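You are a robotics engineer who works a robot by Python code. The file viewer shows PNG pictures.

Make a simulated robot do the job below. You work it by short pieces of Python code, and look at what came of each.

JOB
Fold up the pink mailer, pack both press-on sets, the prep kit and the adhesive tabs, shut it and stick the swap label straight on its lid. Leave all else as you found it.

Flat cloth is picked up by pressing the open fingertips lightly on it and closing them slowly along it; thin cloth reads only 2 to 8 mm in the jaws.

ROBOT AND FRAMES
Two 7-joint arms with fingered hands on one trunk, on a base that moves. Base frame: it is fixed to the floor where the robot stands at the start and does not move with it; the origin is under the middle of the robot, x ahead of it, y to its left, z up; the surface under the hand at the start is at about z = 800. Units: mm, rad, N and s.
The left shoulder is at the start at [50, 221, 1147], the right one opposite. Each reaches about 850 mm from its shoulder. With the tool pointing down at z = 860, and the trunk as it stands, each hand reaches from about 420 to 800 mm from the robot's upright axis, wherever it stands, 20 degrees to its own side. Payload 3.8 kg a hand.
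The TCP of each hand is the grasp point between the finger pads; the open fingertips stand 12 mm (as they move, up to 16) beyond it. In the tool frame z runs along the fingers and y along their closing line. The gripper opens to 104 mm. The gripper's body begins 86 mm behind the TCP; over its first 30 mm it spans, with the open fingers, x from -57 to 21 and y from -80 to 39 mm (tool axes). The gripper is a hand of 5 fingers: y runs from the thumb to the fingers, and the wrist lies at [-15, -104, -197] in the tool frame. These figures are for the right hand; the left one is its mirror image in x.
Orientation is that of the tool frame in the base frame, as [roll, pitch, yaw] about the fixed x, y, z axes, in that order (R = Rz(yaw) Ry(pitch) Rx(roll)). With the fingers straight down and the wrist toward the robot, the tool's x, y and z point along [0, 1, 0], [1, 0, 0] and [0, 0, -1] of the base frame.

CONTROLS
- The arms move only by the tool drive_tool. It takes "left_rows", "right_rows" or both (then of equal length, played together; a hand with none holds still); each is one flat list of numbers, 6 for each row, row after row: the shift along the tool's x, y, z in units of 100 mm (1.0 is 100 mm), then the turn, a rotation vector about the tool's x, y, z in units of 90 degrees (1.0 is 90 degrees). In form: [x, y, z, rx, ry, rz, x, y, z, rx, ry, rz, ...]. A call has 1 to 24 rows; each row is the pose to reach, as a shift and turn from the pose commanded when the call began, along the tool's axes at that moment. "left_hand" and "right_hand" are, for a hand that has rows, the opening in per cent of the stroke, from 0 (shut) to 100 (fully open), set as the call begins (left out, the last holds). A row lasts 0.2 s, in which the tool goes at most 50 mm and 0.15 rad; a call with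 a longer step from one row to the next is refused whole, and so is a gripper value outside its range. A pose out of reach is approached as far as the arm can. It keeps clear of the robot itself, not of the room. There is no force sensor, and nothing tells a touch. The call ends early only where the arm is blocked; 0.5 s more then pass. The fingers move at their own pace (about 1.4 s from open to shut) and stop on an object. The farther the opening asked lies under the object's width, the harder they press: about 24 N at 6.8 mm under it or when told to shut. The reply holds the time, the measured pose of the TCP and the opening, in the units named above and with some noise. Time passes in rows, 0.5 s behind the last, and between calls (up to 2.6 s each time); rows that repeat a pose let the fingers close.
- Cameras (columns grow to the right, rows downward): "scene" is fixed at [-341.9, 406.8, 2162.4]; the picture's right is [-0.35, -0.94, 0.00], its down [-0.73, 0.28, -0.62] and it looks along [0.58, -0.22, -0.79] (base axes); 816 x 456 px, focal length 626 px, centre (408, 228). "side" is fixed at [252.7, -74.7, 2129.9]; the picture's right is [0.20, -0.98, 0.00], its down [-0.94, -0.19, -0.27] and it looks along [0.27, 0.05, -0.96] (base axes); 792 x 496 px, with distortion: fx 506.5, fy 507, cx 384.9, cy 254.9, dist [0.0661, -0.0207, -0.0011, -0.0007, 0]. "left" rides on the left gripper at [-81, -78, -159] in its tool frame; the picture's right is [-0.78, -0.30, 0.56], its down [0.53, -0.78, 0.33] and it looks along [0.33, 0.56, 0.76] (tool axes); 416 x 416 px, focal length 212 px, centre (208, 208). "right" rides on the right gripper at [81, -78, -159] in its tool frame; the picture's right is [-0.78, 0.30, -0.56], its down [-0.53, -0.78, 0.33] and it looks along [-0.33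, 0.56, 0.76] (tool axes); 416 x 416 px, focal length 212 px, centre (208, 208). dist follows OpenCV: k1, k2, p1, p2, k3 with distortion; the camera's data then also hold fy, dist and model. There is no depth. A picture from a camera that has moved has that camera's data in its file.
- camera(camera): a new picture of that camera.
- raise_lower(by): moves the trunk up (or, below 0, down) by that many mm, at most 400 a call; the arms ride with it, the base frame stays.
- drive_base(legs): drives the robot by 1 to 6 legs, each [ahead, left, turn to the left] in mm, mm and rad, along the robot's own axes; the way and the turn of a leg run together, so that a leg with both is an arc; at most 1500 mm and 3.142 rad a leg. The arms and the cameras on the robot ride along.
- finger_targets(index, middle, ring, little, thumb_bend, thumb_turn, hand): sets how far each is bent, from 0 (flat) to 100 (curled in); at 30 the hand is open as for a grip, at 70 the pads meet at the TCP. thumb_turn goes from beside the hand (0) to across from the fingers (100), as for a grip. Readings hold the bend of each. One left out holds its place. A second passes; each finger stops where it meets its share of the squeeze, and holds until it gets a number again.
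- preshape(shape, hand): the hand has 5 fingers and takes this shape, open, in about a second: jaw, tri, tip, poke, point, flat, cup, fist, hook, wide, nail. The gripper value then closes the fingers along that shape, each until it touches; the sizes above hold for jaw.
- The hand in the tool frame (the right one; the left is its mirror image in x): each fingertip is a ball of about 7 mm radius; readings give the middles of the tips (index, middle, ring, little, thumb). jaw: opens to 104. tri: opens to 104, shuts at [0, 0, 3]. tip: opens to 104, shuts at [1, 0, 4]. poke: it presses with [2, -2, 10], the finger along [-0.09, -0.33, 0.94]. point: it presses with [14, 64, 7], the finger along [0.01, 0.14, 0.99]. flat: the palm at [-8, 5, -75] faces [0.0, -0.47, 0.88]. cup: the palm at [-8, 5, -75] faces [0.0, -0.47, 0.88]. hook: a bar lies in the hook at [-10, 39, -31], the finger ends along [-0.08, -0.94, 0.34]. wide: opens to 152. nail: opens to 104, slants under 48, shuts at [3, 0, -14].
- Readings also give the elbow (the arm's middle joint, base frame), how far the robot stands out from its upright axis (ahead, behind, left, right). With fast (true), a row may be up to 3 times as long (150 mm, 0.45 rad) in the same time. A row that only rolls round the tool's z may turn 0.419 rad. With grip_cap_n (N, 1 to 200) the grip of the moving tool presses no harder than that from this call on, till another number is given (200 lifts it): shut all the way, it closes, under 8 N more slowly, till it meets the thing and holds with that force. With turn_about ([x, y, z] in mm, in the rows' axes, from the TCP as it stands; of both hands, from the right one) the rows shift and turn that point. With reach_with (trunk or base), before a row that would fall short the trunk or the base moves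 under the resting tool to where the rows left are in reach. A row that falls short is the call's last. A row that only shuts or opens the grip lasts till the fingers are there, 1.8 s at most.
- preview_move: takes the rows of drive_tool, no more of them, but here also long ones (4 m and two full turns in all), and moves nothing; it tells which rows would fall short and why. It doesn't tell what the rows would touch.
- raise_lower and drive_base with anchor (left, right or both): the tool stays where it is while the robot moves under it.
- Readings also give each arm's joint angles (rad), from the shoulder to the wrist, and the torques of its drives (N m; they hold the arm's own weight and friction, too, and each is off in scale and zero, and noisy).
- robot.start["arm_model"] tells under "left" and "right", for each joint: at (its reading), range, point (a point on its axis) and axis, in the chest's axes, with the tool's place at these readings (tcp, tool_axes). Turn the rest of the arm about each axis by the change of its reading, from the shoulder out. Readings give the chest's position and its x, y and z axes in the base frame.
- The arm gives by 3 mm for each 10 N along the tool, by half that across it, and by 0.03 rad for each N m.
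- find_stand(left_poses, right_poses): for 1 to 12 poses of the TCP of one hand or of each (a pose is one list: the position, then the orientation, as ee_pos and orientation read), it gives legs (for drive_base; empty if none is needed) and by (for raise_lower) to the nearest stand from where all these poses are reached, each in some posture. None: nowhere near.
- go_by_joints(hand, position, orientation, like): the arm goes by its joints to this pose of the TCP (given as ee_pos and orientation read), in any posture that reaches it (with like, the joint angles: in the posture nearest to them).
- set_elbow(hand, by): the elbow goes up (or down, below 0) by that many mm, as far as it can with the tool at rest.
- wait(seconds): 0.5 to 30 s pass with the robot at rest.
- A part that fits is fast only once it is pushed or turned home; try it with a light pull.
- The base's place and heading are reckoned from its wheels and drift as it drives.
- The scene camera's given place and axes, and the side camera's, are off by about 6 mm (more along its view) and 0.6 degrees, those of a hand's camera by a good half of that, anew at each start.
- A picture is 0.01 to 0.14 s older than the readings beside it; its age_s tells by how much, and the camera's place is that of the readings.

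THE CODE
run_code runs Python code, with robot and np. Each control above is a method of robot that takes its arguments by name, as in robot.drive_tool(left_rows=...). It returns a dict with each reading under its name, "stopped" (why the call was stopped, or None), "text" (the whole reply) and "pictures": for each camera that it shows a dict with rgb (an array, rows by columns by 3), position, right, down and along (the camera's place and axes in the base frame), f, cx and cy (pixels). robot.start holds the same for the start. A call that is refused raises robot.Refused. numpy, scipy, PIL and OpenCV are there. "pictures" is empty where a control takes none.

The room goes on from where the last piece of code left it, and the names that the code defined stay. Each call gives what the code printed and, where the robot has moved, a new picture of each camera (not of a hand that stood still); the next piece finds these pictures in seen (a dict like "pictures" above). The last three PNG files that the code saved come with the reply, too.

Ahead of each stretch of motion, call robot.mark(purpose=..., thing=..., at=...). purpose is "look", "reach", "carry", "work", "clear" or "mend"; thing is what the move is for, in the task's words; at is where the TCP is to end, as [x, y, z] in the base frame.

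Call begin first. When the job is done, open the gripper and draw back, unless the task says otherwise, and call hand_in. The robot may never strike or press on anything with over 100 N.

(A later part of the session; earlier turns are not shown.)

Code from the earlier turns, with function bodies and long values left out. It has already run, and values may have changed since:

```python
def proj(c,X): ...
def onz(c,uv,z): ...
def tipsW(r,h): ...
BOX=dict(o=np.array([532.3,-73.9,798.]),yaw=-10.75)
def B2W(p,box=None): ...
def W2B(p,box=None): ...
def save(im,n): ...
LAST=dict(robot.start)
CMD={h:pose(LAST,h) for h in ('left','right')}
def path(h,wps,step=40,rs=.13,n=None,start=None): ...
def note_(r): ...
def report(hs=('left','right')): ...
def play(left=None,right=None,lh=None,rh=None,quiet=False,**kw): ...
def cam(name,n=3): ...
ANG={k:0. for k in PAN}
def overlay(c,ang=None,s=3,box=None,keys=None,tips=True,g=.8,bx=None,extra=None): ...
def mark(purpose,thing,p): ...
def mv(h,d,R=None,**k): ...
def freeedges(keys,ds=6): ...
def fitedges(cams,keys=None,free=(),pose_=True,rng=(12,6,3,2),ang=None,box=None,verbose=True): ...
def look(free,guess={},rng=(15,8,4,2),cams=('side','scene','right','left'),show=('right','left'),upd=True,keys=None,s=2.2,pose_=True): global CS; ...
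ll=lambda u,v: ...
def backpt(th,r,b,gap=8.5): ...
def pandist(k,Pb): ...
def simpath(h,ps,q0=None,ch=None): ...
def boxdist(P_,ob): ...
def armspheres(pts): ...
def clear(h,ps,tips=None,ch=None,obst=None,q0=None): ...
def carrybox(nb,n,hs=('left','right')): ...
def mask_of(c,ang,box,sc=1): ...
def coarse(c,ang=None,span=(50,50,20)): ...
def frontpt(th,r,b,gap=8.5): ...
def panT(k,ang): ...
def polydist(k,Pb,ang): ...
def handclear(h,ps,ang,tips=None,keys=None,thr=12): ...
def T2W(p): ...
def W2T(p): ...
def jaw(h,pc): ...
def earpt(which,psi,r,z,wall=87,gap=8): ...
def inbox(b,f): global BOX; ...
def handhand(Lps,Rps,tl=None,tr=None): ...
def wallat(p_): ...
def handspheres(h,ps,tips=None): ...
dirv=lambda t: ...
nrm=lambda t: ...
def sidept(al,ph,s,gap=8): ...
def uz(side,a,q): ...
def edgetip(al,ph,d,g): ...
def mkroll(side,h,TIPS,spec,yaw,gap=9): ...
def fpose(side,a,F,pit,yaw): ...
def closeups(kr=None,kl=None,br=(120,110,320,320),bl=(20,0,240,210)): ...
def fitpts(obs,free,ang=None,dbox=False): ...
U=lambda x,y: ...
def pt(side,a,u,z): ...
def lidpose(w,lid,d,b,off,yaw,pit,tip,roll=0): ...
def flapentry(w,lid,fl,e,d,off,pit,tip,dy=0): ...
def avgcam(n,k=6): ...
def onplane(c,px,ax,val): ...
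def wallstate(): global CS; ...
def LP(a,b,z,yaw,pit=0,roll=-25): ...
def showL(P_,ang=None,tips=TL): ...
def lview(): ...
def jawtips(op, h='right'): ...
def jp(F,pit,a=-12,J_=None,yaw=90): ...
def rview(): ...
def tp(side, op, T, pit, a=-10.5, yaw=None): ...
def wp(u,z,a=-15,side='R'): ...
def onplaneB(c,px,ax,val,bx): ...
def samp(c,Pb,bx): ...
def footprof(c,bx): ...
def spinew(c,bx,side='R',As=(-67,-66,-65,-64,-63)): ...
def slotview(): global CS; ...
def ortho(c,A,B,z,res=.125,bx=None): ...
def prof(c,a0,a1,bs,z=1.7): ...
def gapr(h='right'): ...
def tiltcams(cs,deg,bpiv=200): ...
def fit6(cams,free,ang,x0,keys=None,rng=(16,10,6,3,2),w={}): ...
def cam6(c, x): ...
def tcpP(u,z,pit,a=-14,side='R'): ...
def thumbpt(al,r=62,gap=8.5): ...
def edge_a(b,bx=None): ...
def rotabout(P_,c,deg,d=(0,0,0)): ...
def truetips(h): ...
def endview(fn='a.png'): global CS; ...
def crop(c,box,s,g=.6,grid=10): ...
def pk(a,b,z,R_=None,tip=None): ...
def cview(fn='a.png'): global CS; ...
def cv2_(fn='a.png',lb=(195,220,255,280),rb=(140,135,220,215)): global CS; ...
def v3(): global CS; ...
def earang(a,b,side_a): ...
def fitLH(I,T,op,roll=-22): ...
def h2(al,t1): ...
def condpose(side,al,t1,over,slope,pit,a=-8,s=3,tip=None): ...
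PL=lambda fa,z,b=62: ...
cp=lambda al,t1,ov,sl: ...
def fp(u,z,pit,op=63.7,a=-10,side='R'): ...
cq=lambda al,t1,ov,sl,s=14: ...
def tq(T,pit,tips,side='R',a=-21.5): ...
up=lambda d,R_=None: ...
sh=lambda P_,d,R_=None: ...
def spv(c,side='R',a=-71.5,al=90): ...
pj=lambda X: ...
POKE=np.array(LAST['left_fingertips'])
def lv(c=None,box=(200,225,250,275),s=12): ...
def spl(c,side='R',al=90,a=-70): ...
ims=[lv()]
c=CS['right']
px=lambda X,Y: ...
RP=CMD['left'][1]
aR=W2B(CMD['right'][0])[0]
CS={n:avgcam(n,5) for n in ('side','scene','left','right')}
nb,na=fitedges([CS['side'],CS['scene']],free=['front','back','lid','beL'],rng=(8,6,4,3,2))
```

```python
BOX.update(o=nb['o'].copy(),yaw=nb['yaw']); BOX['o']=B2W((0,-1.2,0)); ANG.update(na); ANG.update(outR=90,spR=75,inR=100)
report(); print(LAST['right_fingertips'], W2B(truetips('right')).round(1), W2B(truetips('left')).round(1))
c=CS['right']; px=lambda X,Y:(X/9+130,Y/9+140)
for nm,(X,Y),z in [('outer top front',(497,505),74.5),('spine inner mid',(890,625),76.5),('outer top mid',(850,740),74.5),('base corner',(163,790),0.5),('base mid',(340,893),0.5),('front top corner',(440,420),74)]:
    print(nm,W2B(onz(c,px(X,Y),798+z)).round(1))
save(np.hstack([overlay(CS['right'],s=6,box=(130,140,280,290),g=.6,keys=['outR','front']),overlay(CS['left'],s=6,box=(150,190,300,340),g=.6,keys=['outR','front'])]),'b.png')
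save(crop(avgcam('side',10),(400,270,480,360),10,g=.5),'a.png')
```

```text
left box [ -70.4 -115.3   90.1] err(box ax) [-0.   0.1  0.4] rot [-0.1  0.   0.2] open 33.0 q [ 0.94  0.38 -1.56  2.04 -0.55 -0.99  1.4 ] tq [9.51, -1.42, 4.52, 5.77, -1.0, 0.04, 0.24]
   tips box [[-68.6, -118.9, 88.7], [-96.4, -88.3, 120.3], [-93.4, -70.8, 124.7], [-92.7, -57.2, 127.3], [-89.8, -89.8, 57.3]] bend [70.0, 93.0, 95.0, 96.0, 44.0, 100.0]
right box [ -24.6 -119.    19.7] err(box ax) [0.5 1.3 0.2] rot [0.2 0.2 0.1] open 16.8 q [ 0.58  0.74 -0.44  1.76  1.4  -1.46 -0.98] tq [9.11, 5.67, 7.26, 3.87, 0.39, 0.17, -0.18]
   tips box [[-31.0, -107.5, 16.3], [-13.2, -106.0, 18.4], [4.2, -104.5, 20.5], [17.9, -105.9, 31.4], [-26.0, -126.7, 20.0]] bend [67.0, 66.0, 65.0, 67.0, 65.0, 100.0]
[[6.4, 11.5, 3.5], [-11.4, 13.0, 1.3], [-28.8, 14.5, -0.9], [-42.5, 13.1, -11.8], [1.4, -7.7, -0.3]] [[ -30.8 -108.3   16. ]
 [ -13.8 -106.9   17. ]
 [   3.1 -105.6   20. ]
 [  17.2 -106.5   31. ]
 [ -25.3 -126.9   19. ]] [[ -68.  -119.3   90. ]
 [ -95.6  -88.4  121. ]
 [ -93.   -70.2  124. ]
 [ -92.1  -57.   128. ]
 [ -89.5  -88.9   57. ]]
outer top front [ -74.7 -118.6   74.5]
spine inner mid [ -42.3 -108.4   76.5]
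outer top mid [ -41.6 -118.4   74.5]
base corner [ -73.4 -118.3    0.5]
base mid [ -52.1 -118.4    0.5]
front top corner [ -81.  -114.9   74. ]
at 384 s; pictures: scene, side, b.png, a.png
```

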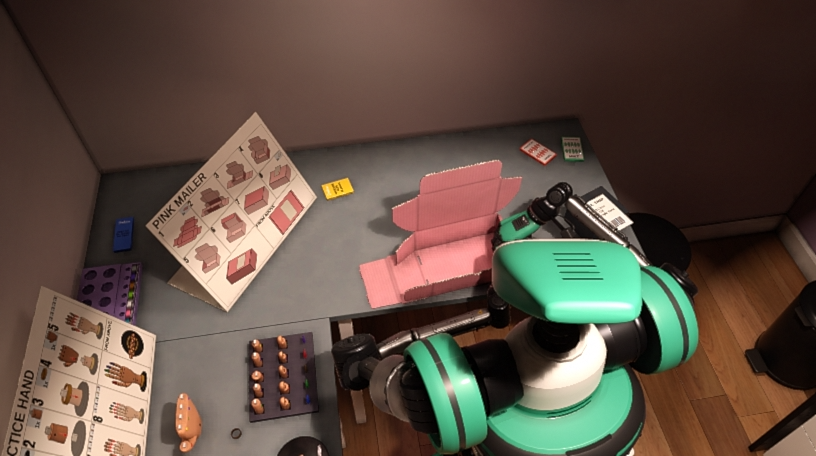

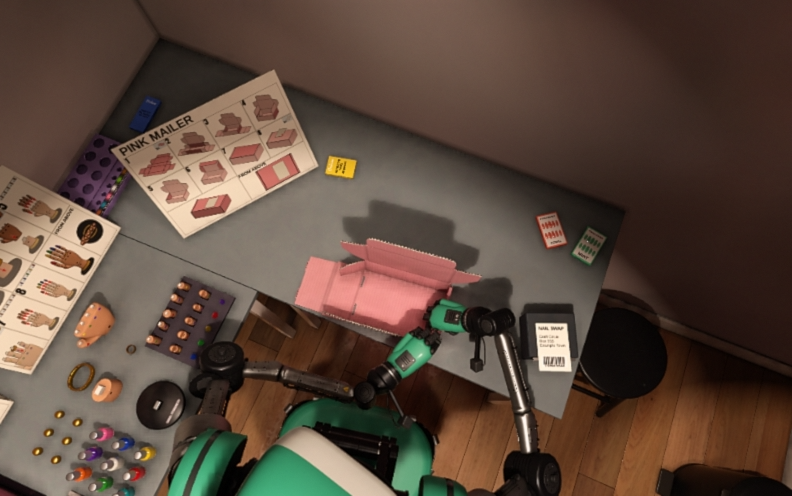

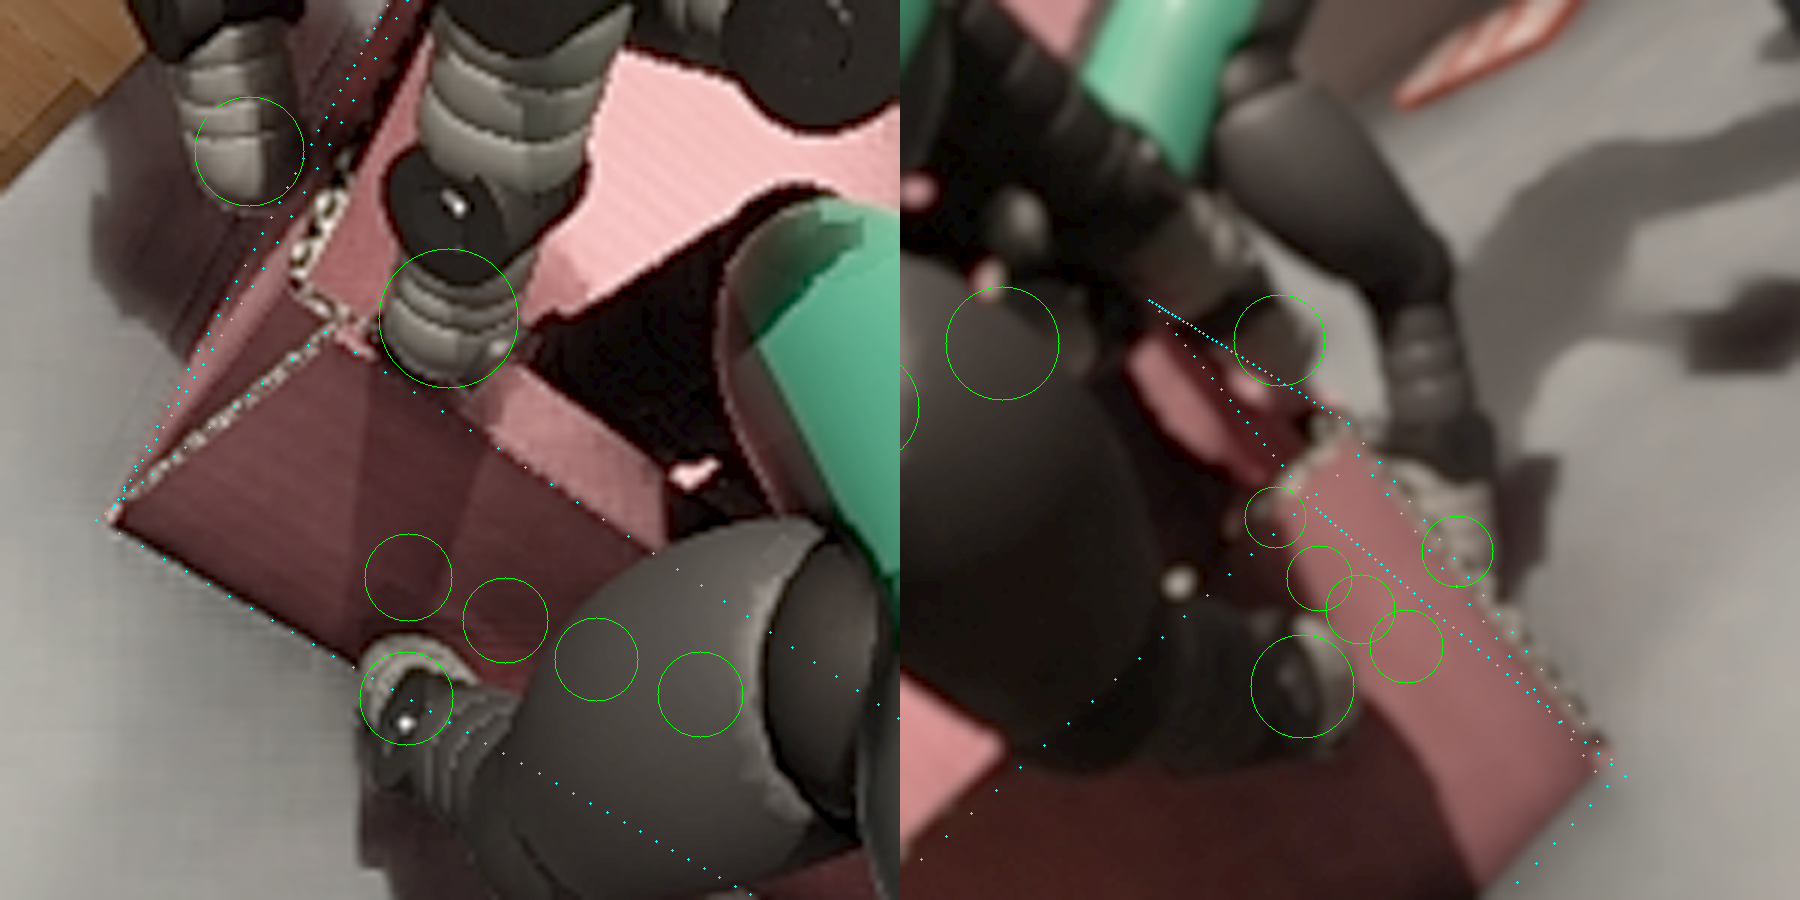

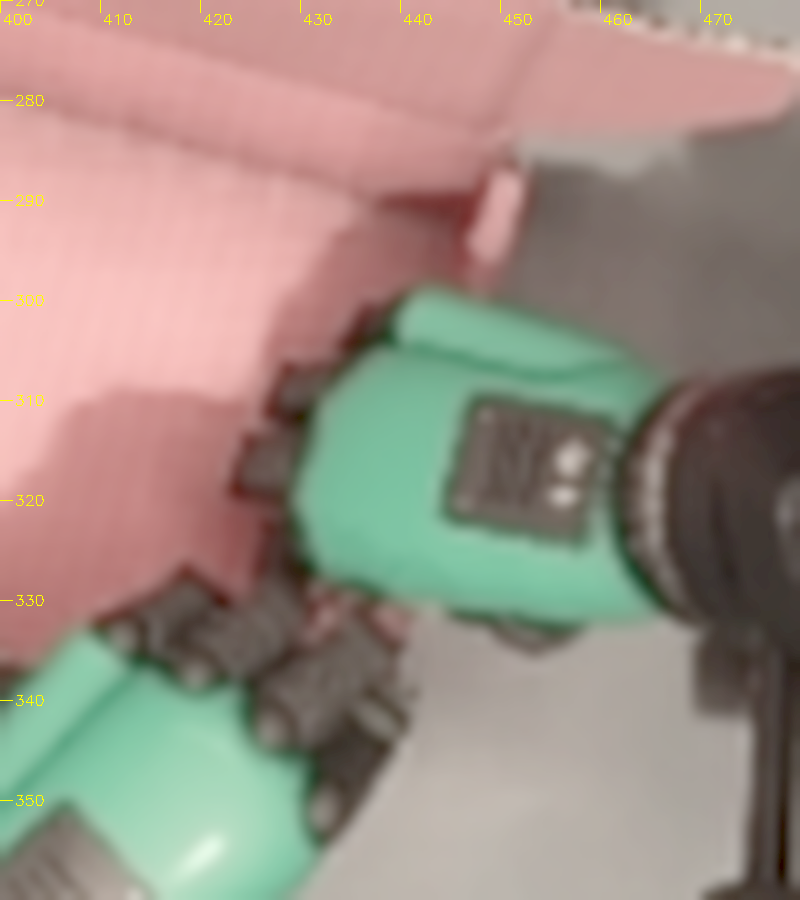

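```python
POKE=np.array(LAST['left_fingertips']); print(POKE[[0,4]])
mark('work','pink mailer (press the top of the right wall)',pk(-62,-110.5,75))
play(left=path('left',[pk(-64,-111.5,90),pk(-62,-111.3,86),pk(-61,-111,79.5)],step=4))
aR=W2B(CMD['right'][0])[0]; RR=CMD['right'][1]
play(right=path('right',[(wp(7.5,20.5,aR)[0],RR)],n=3),rh=15); gapr()
note_(robot.finger_targets(thumb_bend=47,hand='left')); report()
CS={n:avgcam(n,5) for n in ('side','left','right')}
save(np.hstack([crop(CS['right'],(120,150,240,290),900/140),lv(CS['left'],s=18)]),'a.png')
```

```text
[[ -2.    1.5   3.5]
 [ 10.9 -44.5   1.9]]
["left joints allow a turn about the tool's z of: [5.76, -1.396]"]
left box [ -62.  -108.3   81.9] err(box ax) [ 0.9 -0.9  1. ] rot [-0.1  0.1  0.2] open 33.3 q [ 0.93  0.41 -1.55  2.02 -0.56 -0.95  1.41] tq [10.13, -0.99, 4.02, 5.98, -1.04, -0.07, 0.22]
   tips box [[-60.1, -111.9, 80.5], [-87.9, -81.4, 112.1], [-84.9, -63.9, 116.5], [-84.3, -50.2, 119.1], [-83.8, -85.3, 48.5]] bend [70.0, 93.0, 95.0, 96.0, 42.0, 100.0]
["right joints allow a turn about the tool's z of: [1.396, -2.443]"]
right box [ -24.4 -110.4   21.1] err(box ax) [0.7 0.6 0.6] rot [-0.   0.2  0.1] open 21.6 q [ 0.59  0.72 -0.46  1.76  1.38 -1.46 -0.96] tq [9.62, 3.55, 6.92, 4.57, 0.94, 0.65, -0.12]
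   tips box [[-30.0, -93.9, 17.4], [-13.6, -92.6, 17.2], [4.0, -91.6, 20.8], [17.7, -95.7, 33.1], [-24.2, -131.4, 18.2]] bend [62.0, 62.0, 61.0, 66.0, 62.0, 100.0]
gaps [23.1 24.4 25.4] open 21.6
left box [ -61.9 -107.8   82.2] err(box ax) [ 1.  -0.4  1.3] rot [-0.1  0.1  0.2] open 29.4 q [ 0.93  0.41 -1.55  2.03 -0.56 -0.95  1.41] tq [10.38, -2.19, 2.95, 6.02, -0.88, 0.46, 0.37]
   tips box [[-60.1, -110.9, 80.6], [-87.8, -80.8, 112.4], [-84.9, -63.4, 116.8], [-84.2, -49.7, 119.4], [-83.0, -87.8, 51.0]] bend [71.0, 93.0, 95.0, 96.0, 42.0, 100.0]
right box [ -24.3 -110.5   20.6] err(box ax) [0.8 0.5 0.1] rot [0.1 0.2 0.1] open 22.9 q [ 0.59  0.72 -0.46  1.76  1.38 -1.46 -0.96] tq [10.19, 3.05, 7.11, 4.98, 1.2, 0.64, -0.04]
   tips box [[-29.9, -94.0, 16.9], [-13.5, -92.7, 16.8], [4.1, -91.7, 20.3], [17.8, -95.8, 32.6], [-24.3, -129.7, 18.6]] bend [63.0, 62.0, 61.0, 66.0, 61.0, 100.0]
at 387 s; pictures: scene, right, left, side, a.png
```

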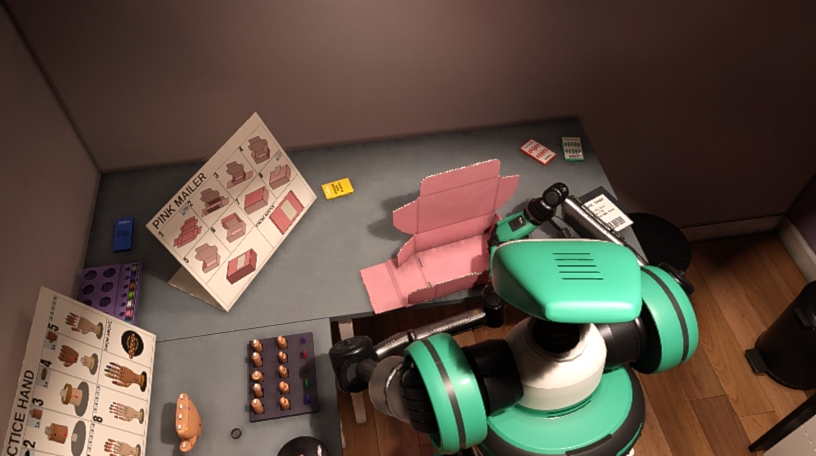

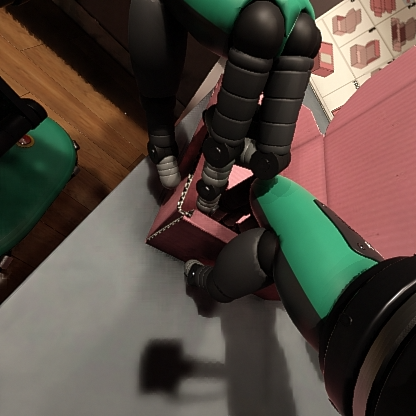

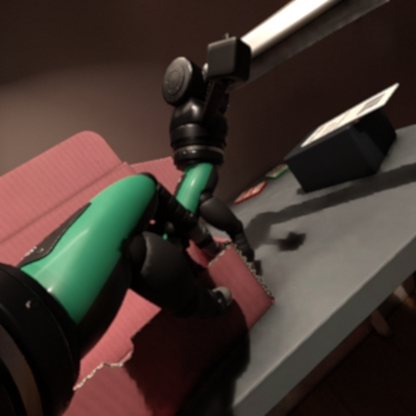

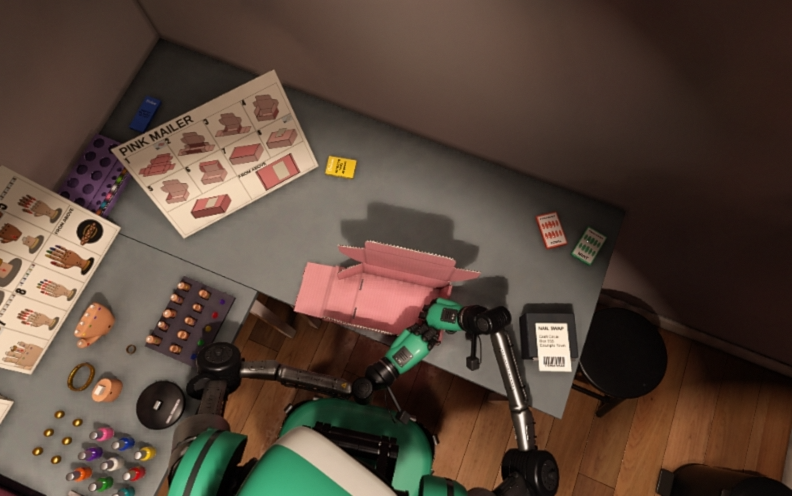

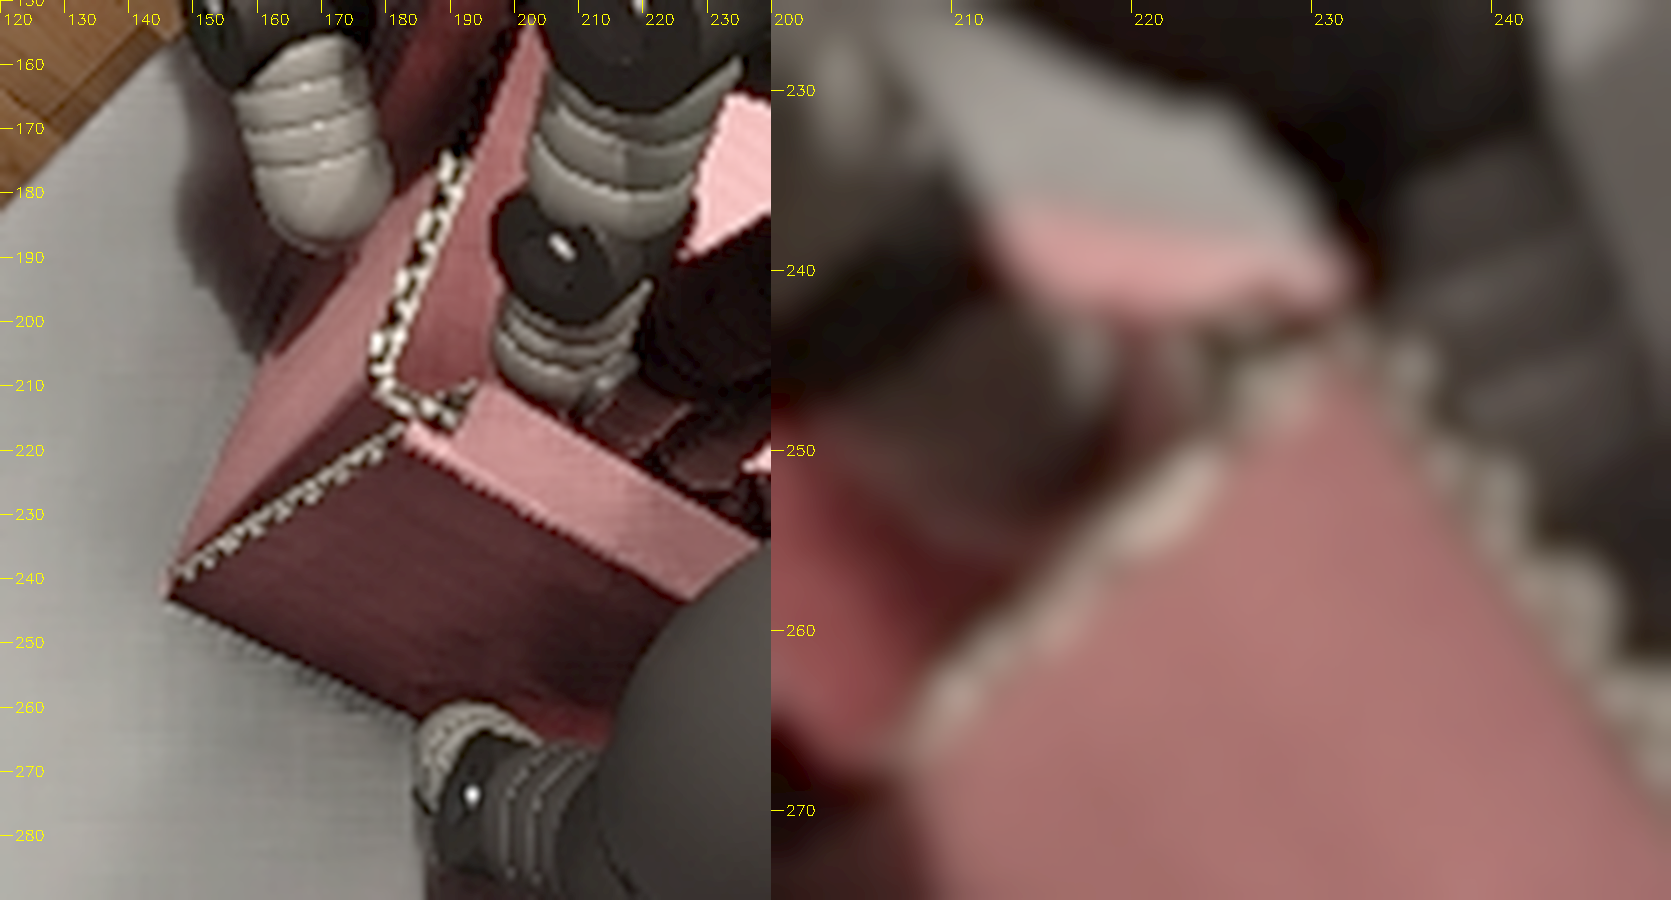

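```python
CS.update({n:avgcam(n,5) for n in ('scene',)})
nb,na=fitedges([CS['side'],CS['scene']],free=['front','back','lid','beL'],rng=(14,10,8,6,4,3,2),box=dict(o=B2W((-3,0,0)),yaw=-2))
print('right wall centre',W2B(B2W((0,-118.5,0),nb)).round(1))
c=CS['right']; s_=900/140; px=lambda X,Y:(X/s_+120,Y/s_+150)
for nm,(X,Y),z in [('spine inner front',(482,385),75.8),('outer top front',(400,437),74.5),('spine inner mid',(760,543),75.8),('outer top mid',(690,603),74.5),('base corner',(163,598),0.5),('base mid',(400,712),0.5),('front top corner',(380,385),74),('front top',(455,160),74),('index',(560,350),80.6)]:
    print(nm,W2B(onz(c,px(X,Y),798+z)).round(1),W2B(onz(c,px(X,Y),798+z),nb).round(1))
print(W2B(tipsW(LAST,'left'),nb).round(1)[[0,4]],W2B(tipsW(LAST,'right'),nb).round(1))
save(overlay(CS['side'],na,s=5,box=(280,220,520,390),bx=nb),'a.png')
```

```text
fit [491.8 -59.4 798. ] -1.44 {'front': np.float64(84.7), 'back': np.float64(82.6), 'lid': np.float64(9.0), 'beL': np.float64(37.3)} n [170, 218] med 0.26
right wall centre [   3.  -118.5    0. ]
spine inner front [ -65.  -116.4   75.8] [ -67.8 -112.7   75.8]
outer top front [ -70.  -125.4   74.5] [ -73.3 -121.4   74.5]
spine inner mid [ -29.1 -113.7   75.8] [ -31.8 -112.    75.8]
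outer top mid [ -34.7 -123.8   74.5] [ -37.9 -121.7   74.5]
base corner [ -68.6 -123.6    0.5] [ -71.8 -119.7    0.5]
base mid [ -30.4 -121.6    0.5] [ -33.6 -119.8    0.5]
front top corner [ -73.7 -121.5   74. ] [ -76.8 -117.3   74. ]
front top [-76.8 -93.5  74. ] [-78.3 -89.1  74. ]
index [ -60.7 -111.1   80.6] [ -63.2 -107.7   80.6]
[[ -62.6 -107.4   80.6]
 [ -84.2  -83.1   51. ]] [[ -31.5  -92.3   16.9]
 [ -15.   -91.9   16.8]
 [   2.6  -91.8   20.3]
 [  16.   -96.7   32.6]
 [ -27.8 -128.2   18.6]]
at 387 s; pictures: a.png
```

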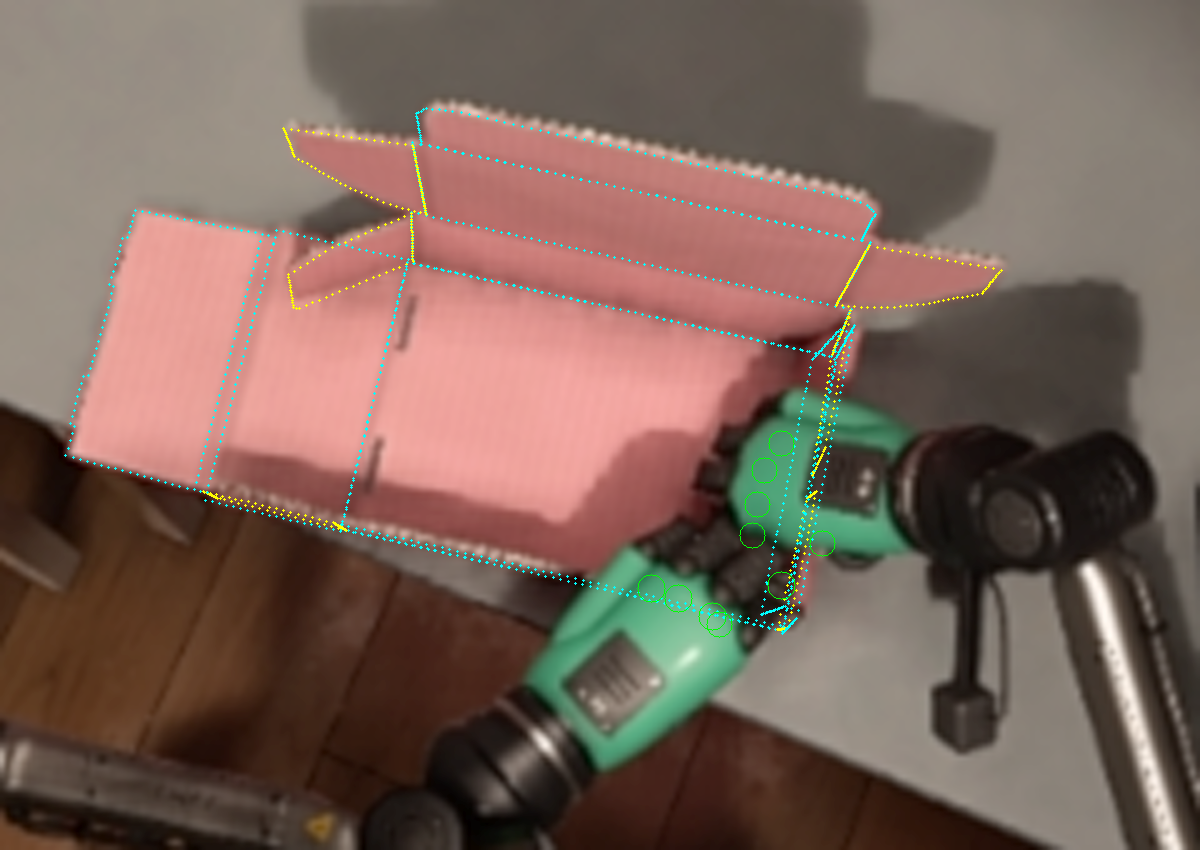

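```python
BOX.update(o=nb['o'].copy(),yaw=nb['yaw']); BOX['o']=B2W((0,-0.5,0)); ANG.update(na)
POKE=np.array(LAST['left_fingertips']); print(W2B(CMD['left'][0]+RP@POKE[0]).round(1))
play(left=path('left',[pk(-63.5,-107.5,87),pk(-63.5,-113.3,88.5)],n=3))
c=avgcam('right',4); im1=crop(c,(150,170,230,250),11)
play(left=path('left',[pk(-63,-113.3,83),pk(-61.5,-112.8,76)],n=4)); report(['right'])
save(np.hstack([im1,crop(avgcam('right',4),(150,170,230,250),11)]),'a.png'); save(lv(s=16),'b.png')
```

```text
[ -63.5 -106.5   79.3]
["left joints allow a turn about the tool's z of: [5.934, -1.396]"]
left box [ -63.8 -109.6   91. ] err(box ax) [1.4 0.6 0.9] rot [-0.1  0.   0.1] open 29.4 q [ 0.94  0.39 -1.54  2.03 -0.53 -0.97  1.39] tq [9.87, -0.96, 3.83, 6.3, -0.95, 0.06, 0.36]
   tips box [[-62.1, -112.7, 89.4], [-88.2, -81.2, 121.2], [-84.2, -63.9, 125.6], [-82.8, -50.3, 128.2], [-88.2, -94.2, 59.1]] bend [71.0, 93.0, 95.0, 96.0, 48.0, 99.0]
["left joints allow a turn about the tool's z of: [5.76, -1.396]"]
left box [ -64.5 -110.4   84.1] err(box ax) [-1.4 -0.8  6.5] rot [-0.4 -0.1 -0.1] open 31.6 q [ 0.94  0.38 -1.55  2.   -0.57 -0.95  1.42] tq [7.76, 2.08, 1.58, 2.91, 0.29, -0.67, 0.05]
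   tips box [[-61.8, -115.5, 83.9], [-88.9, -81.7, 114.0], [-84.9, -64.4, 118.4], [-83.4, -50.9, 120.9], [-85.6, -92.9, 51.2]] bend [68.0, 93.0, 95.0, 96.0, 49.0, 100.0]
right box [ -28.7 -108.    19.9] err(box ax) [-1.1  1.  -0.6] rot [0.1 0.2 0.1] open 22.0 q [ 0.59  0.72 -0.46  1.76  1.38 -1.46 -0.96] tq [9.69, 4.94, 7.23, 4.58, 0.82, 0.23, 0.0]
   tips box [[-33.6, -91.9, 16.1], [-17.0, -90.8, 16.1], [0.7, -90.8, 19.6], [14.1, -95.6, 31.9], [-29.8, -126.5, 18.5]] bend [63.0, 62.0, 61.0, 66.0, 61.0, 100.0]
at 390 s; pictures: scene, left, side, a.png, b.png
```

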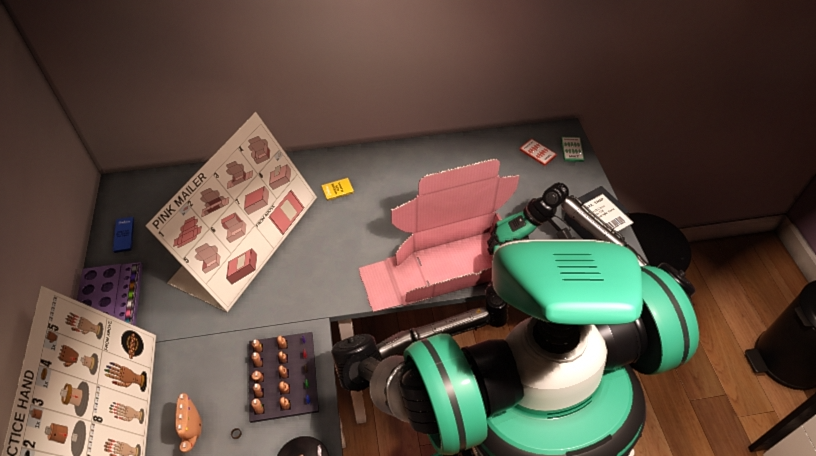

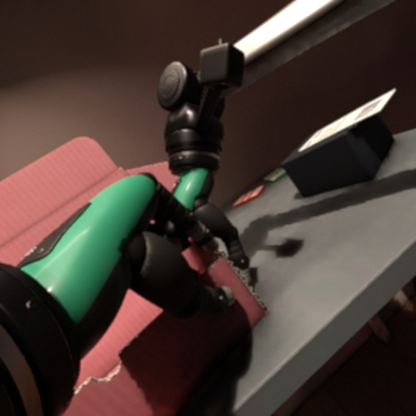

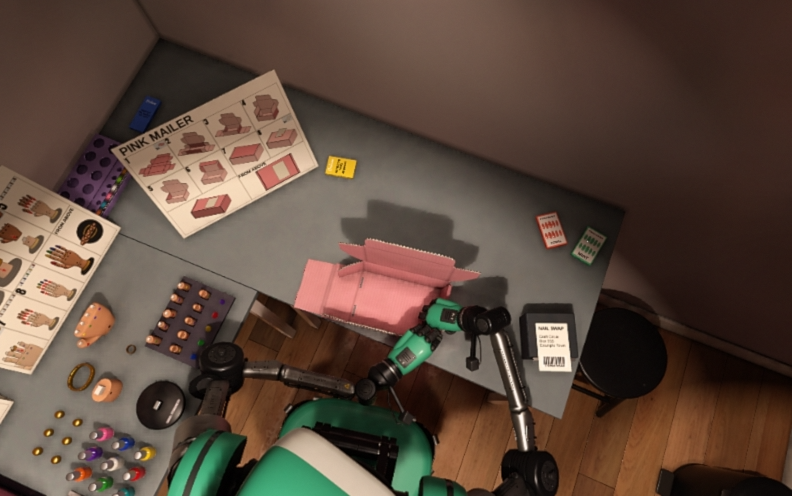

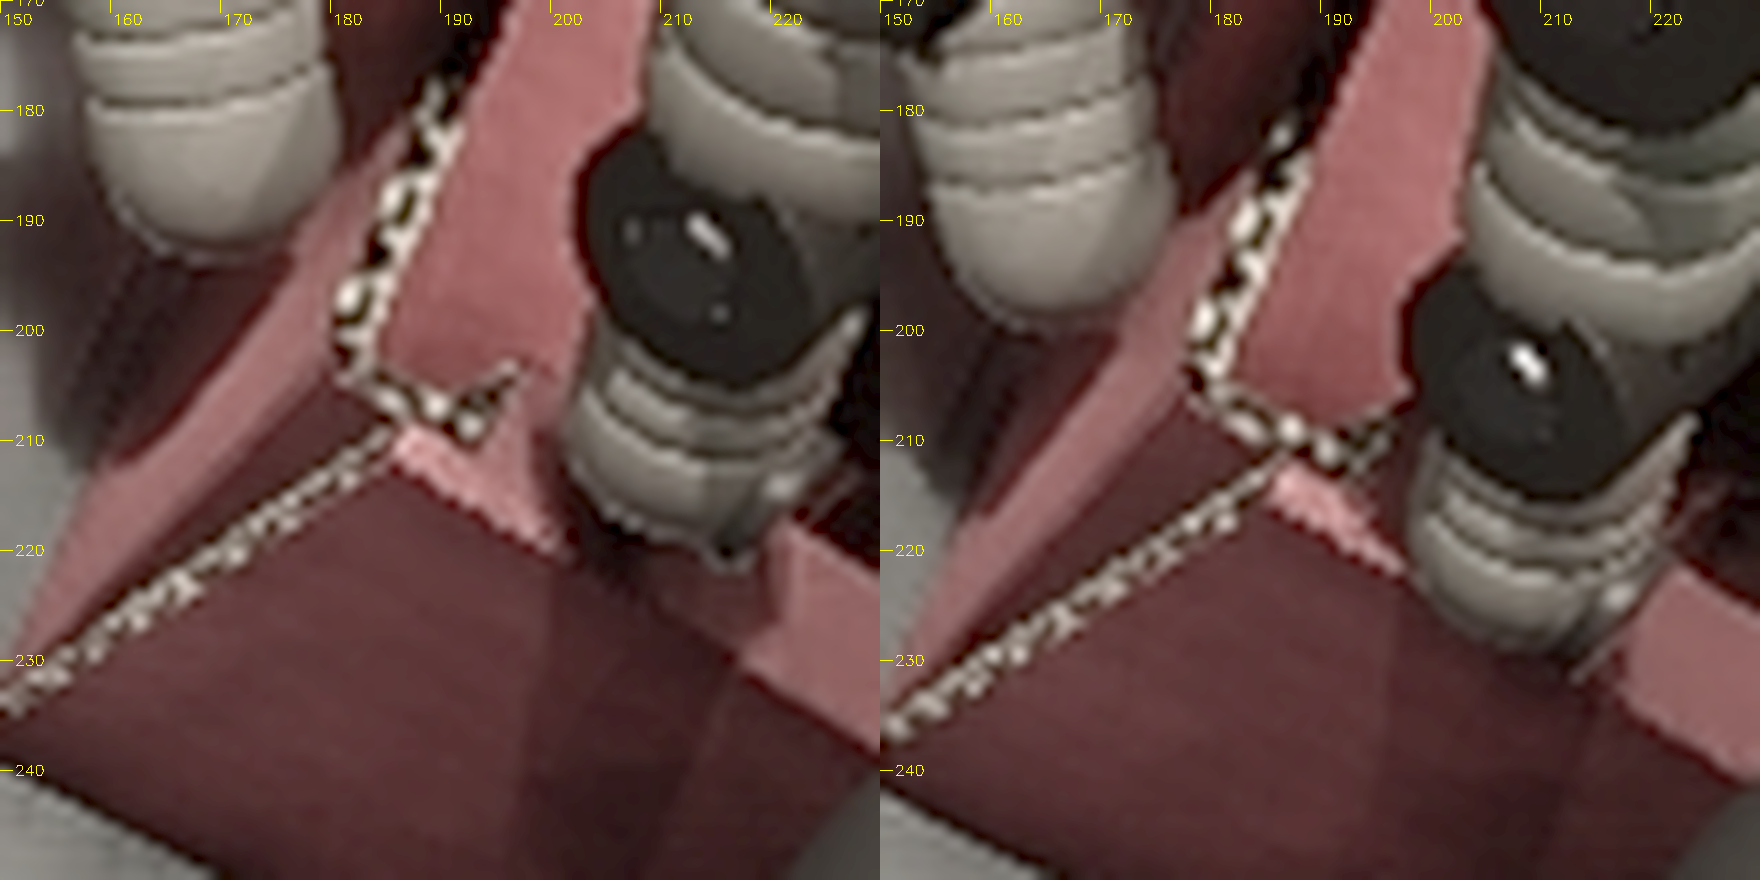

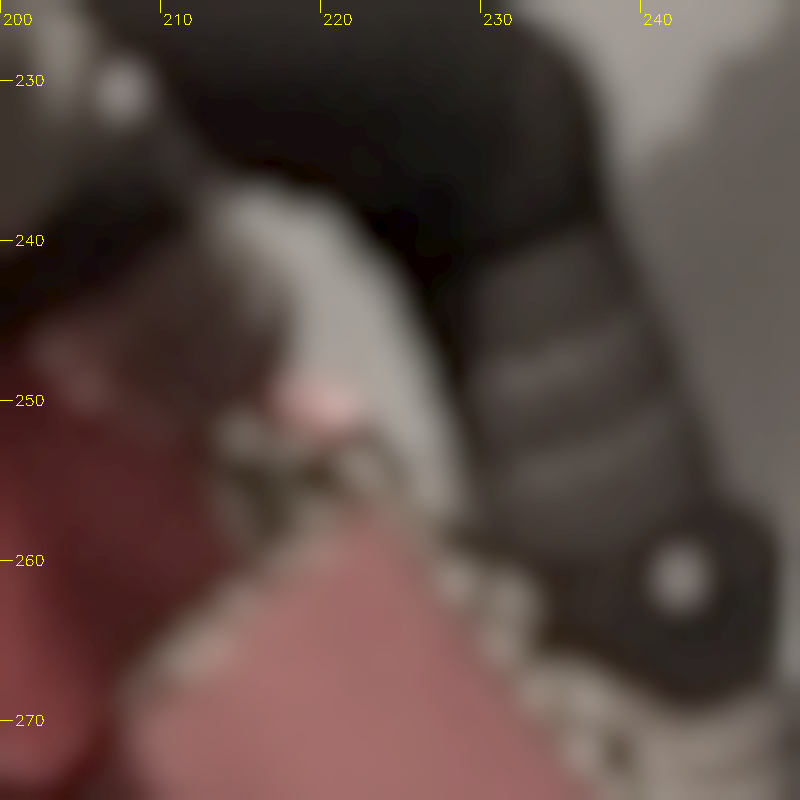

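```python
c=avgcam('right',4); px=lambda X,Y:((X-880)/11+150,Y/11+170)
for nm,(X,Y),z in [('outer top front',(1268,490),74.5),('outer top mid',(1750,770),74.5),('spine inner mid',(1755,610),76.8),('front top corner',(1200,375),74),('index',(1535,560),83)]:
    print(nm,W2B(onz(c,px(X,Y),798+z)).round(1))
```

```text
outer top front [ -72.5 -117.1   74.5]
outer top mid [ -37.2 -117.4   74.5]
spine inner mid [ -41.  -108.7   76.8]
front top corner [ -78.4 -112.6   74. ]
index [ -59.6 -117.6   83. ]
at 390 s; pictures: none, as the robot has not moved
```

```python
BOX['o']=B2W((0.5,2,0))
print(W2B(CMD['left'][0]+RP@POKE[0]).round(1))
play(left=path('left',[pk(-63.5,-114.3,86),pk(-61,-111,87.5),pk(-59.5,-110.8,84),pk(-58,-110,77)],step=3.2)); report(['right'])
c=avgcam('right',4)
save(np.hstack([crop(c,(150,170,230,250),11),lv(s=880/50)]),'a.png')
```

```text
[ -62.  -114.8   76. ]
["left joints allow a turn about the tool's z of: [5.76, -1.396]"]
left box [ -61.6 -106.4   83.8] err(box ax) [-2.   0.4  5.2] rot [-0.5 -0.2  0. ] open 30.8 q [ 0.93  0.4  -1.54  2.01 -0.57 -0.94  1.42] tq [6.79, 1.22, 1.21, 2.8, 0.06, -0.54, 0.15]
   tips box [[-58.9, -111.5, 83.6], [-86.0, -77.7, 113.7], [-82.1, -60.4, 118.0], [-80.6, -46.8, 120.5], [-82.7, -89.1, 50.8]] bend [70.0, 93.0, 95.0, 96.0, 49.0, 100.0]
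right box [ -29.3 -110.    20.3] err(box ax) [-1.2  1.  -0.2] rot [0.1 0.2 0.1] open 20.8 q [ 0.59  0.72 -0.46  1.76  1.38 -1.46 -0.96] tq [9.85, 4.6, 6.62, 4.51, 0.82, 0.28, -0.06]
   tips box [[-34.4, -93.3, 16.1], [-17.6, -92.8, 16.5], [0.1, -92.8, 20.0], [13.5, -97.6, 32.3], [-30.1, -129.4, 16.8]] bend [62.0, 62.0, 61.0, 66.0, 61.0, 100.0]
at 392 s; pictures: scene, left, side, a.png
```

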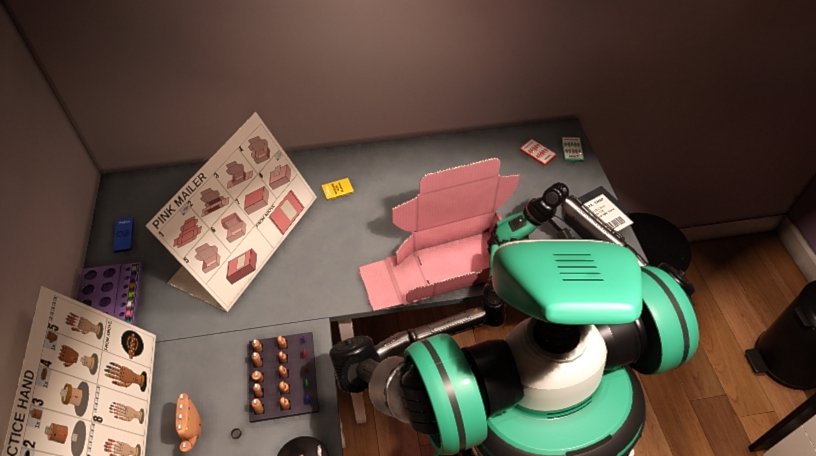

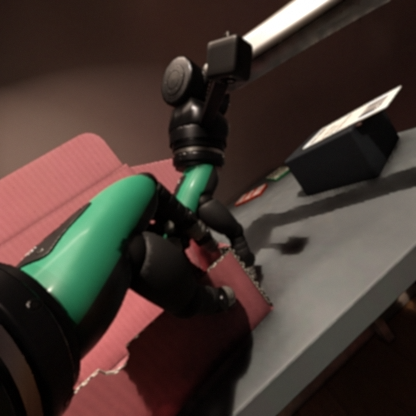

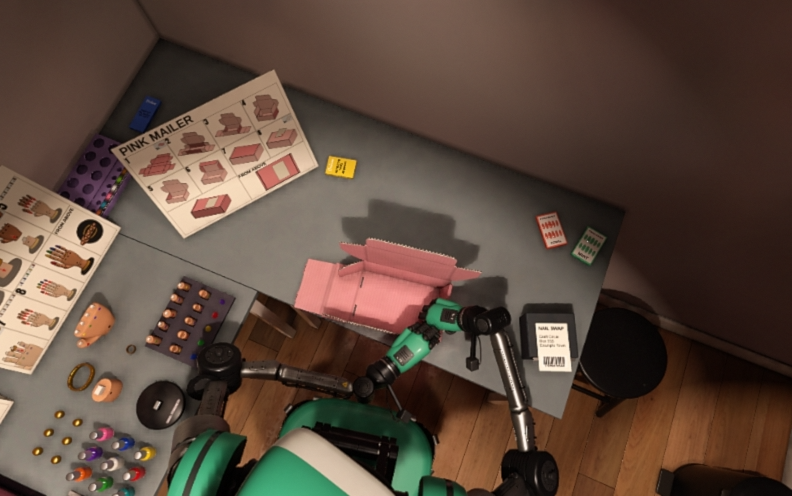

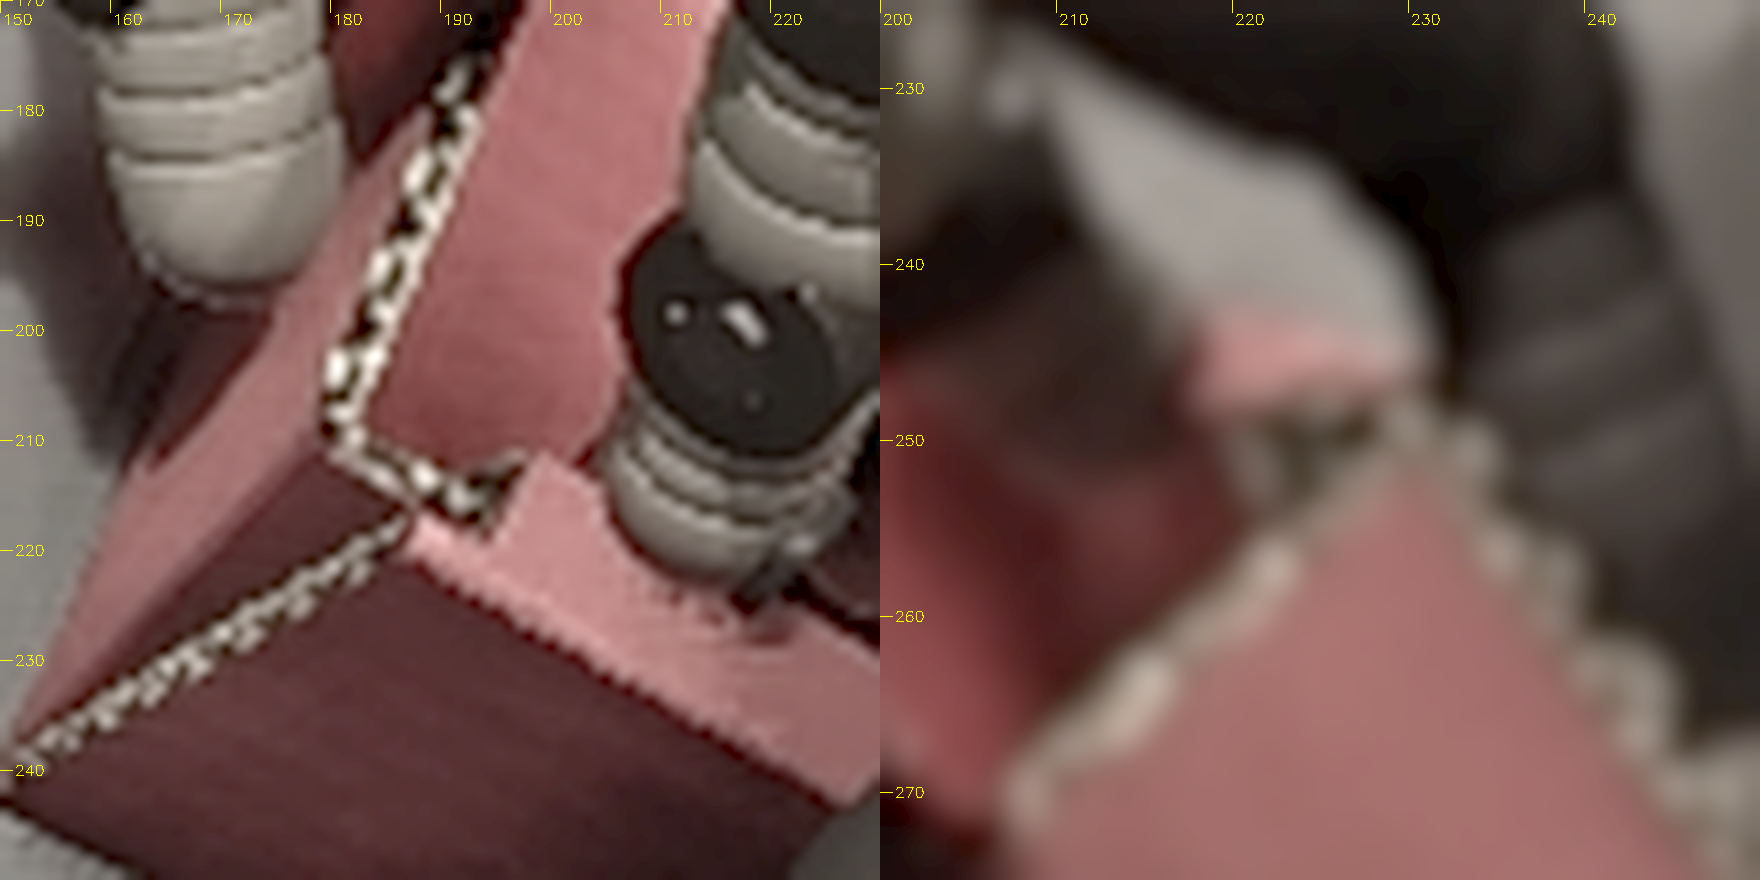

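```python
play(left=mv('left',(1,2.2,-3.5),n=2),quiet=True)
note_(robot.finger_targets(thumb_bend=56,hand='left')); report()
c=avgcam('right',4)
save(np.hstack([crop(c,(150,170,230,250),11),lv(s=880/50)]),'a.png')
CS={n:avgcam(n,5) for n in ('side','scene')}
x6,a6=fit6(list(CS.values()),['front','back','lid'],ANG,[*BOX['o'],0,0,BOX['yaw']])
```

```text
["left joints allow a turn about the tool's z of: [5.76, -1.396]"]
left box [ -61.9 -103.8   81.5] err(box ax) [-3.2  0.8  6.4] rot [-0.5 -0.2  0.2] open 23.7 q [ 0.92  0.41 -1.54  2.01 -0.58 -0.93  1.43] tq [7.07, 0.77, 1.39, 2.26, 0.13, -0.37, 0.08]
   tips box [[-55.3, -110.9, 83.6], [-86.4, -75.2, 111.4], [-82.5, -57.9, 115.7], [-81.1, -44.3, 118.2], [-75.1, -89.7, 57.6]] bend [65.0, 93.0, 95.0, 96.0, 54.0, 100.0]
right box [ -28.8 -110.1   21.9] err(box ax) [-0.7  0.9  1.4] rot [0.  0.1 0.1] open 22.7 q [ 0.59  0.72 -0.46  1.76  1.38 -1.46 -0.96] tq [9.64, 3.86, 6.76, 4.75, 1.08, 0.39, -0.01]
   tips box [[-33.9, -93.4, 17.7], [-17.0, -92.9, 18.1], [0.6, -92.9, 21.7], [14.0, -97.7, 34.0], [-29.4, -129.3, 20.5]] bend [62.0, 62.0, 61.0, 66.0, 61.0, 100.0]
fit6 [ 5.001e+02 -5.810e+01  7.966e+02  7.000e-01 -1.800e+00 -2.100e+00] {'front': 93.0, 'back': 81.6, 'lid': 8.5} [203, 211] 0.32
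at 394 s; pictures: scene, left, side, a.png
```

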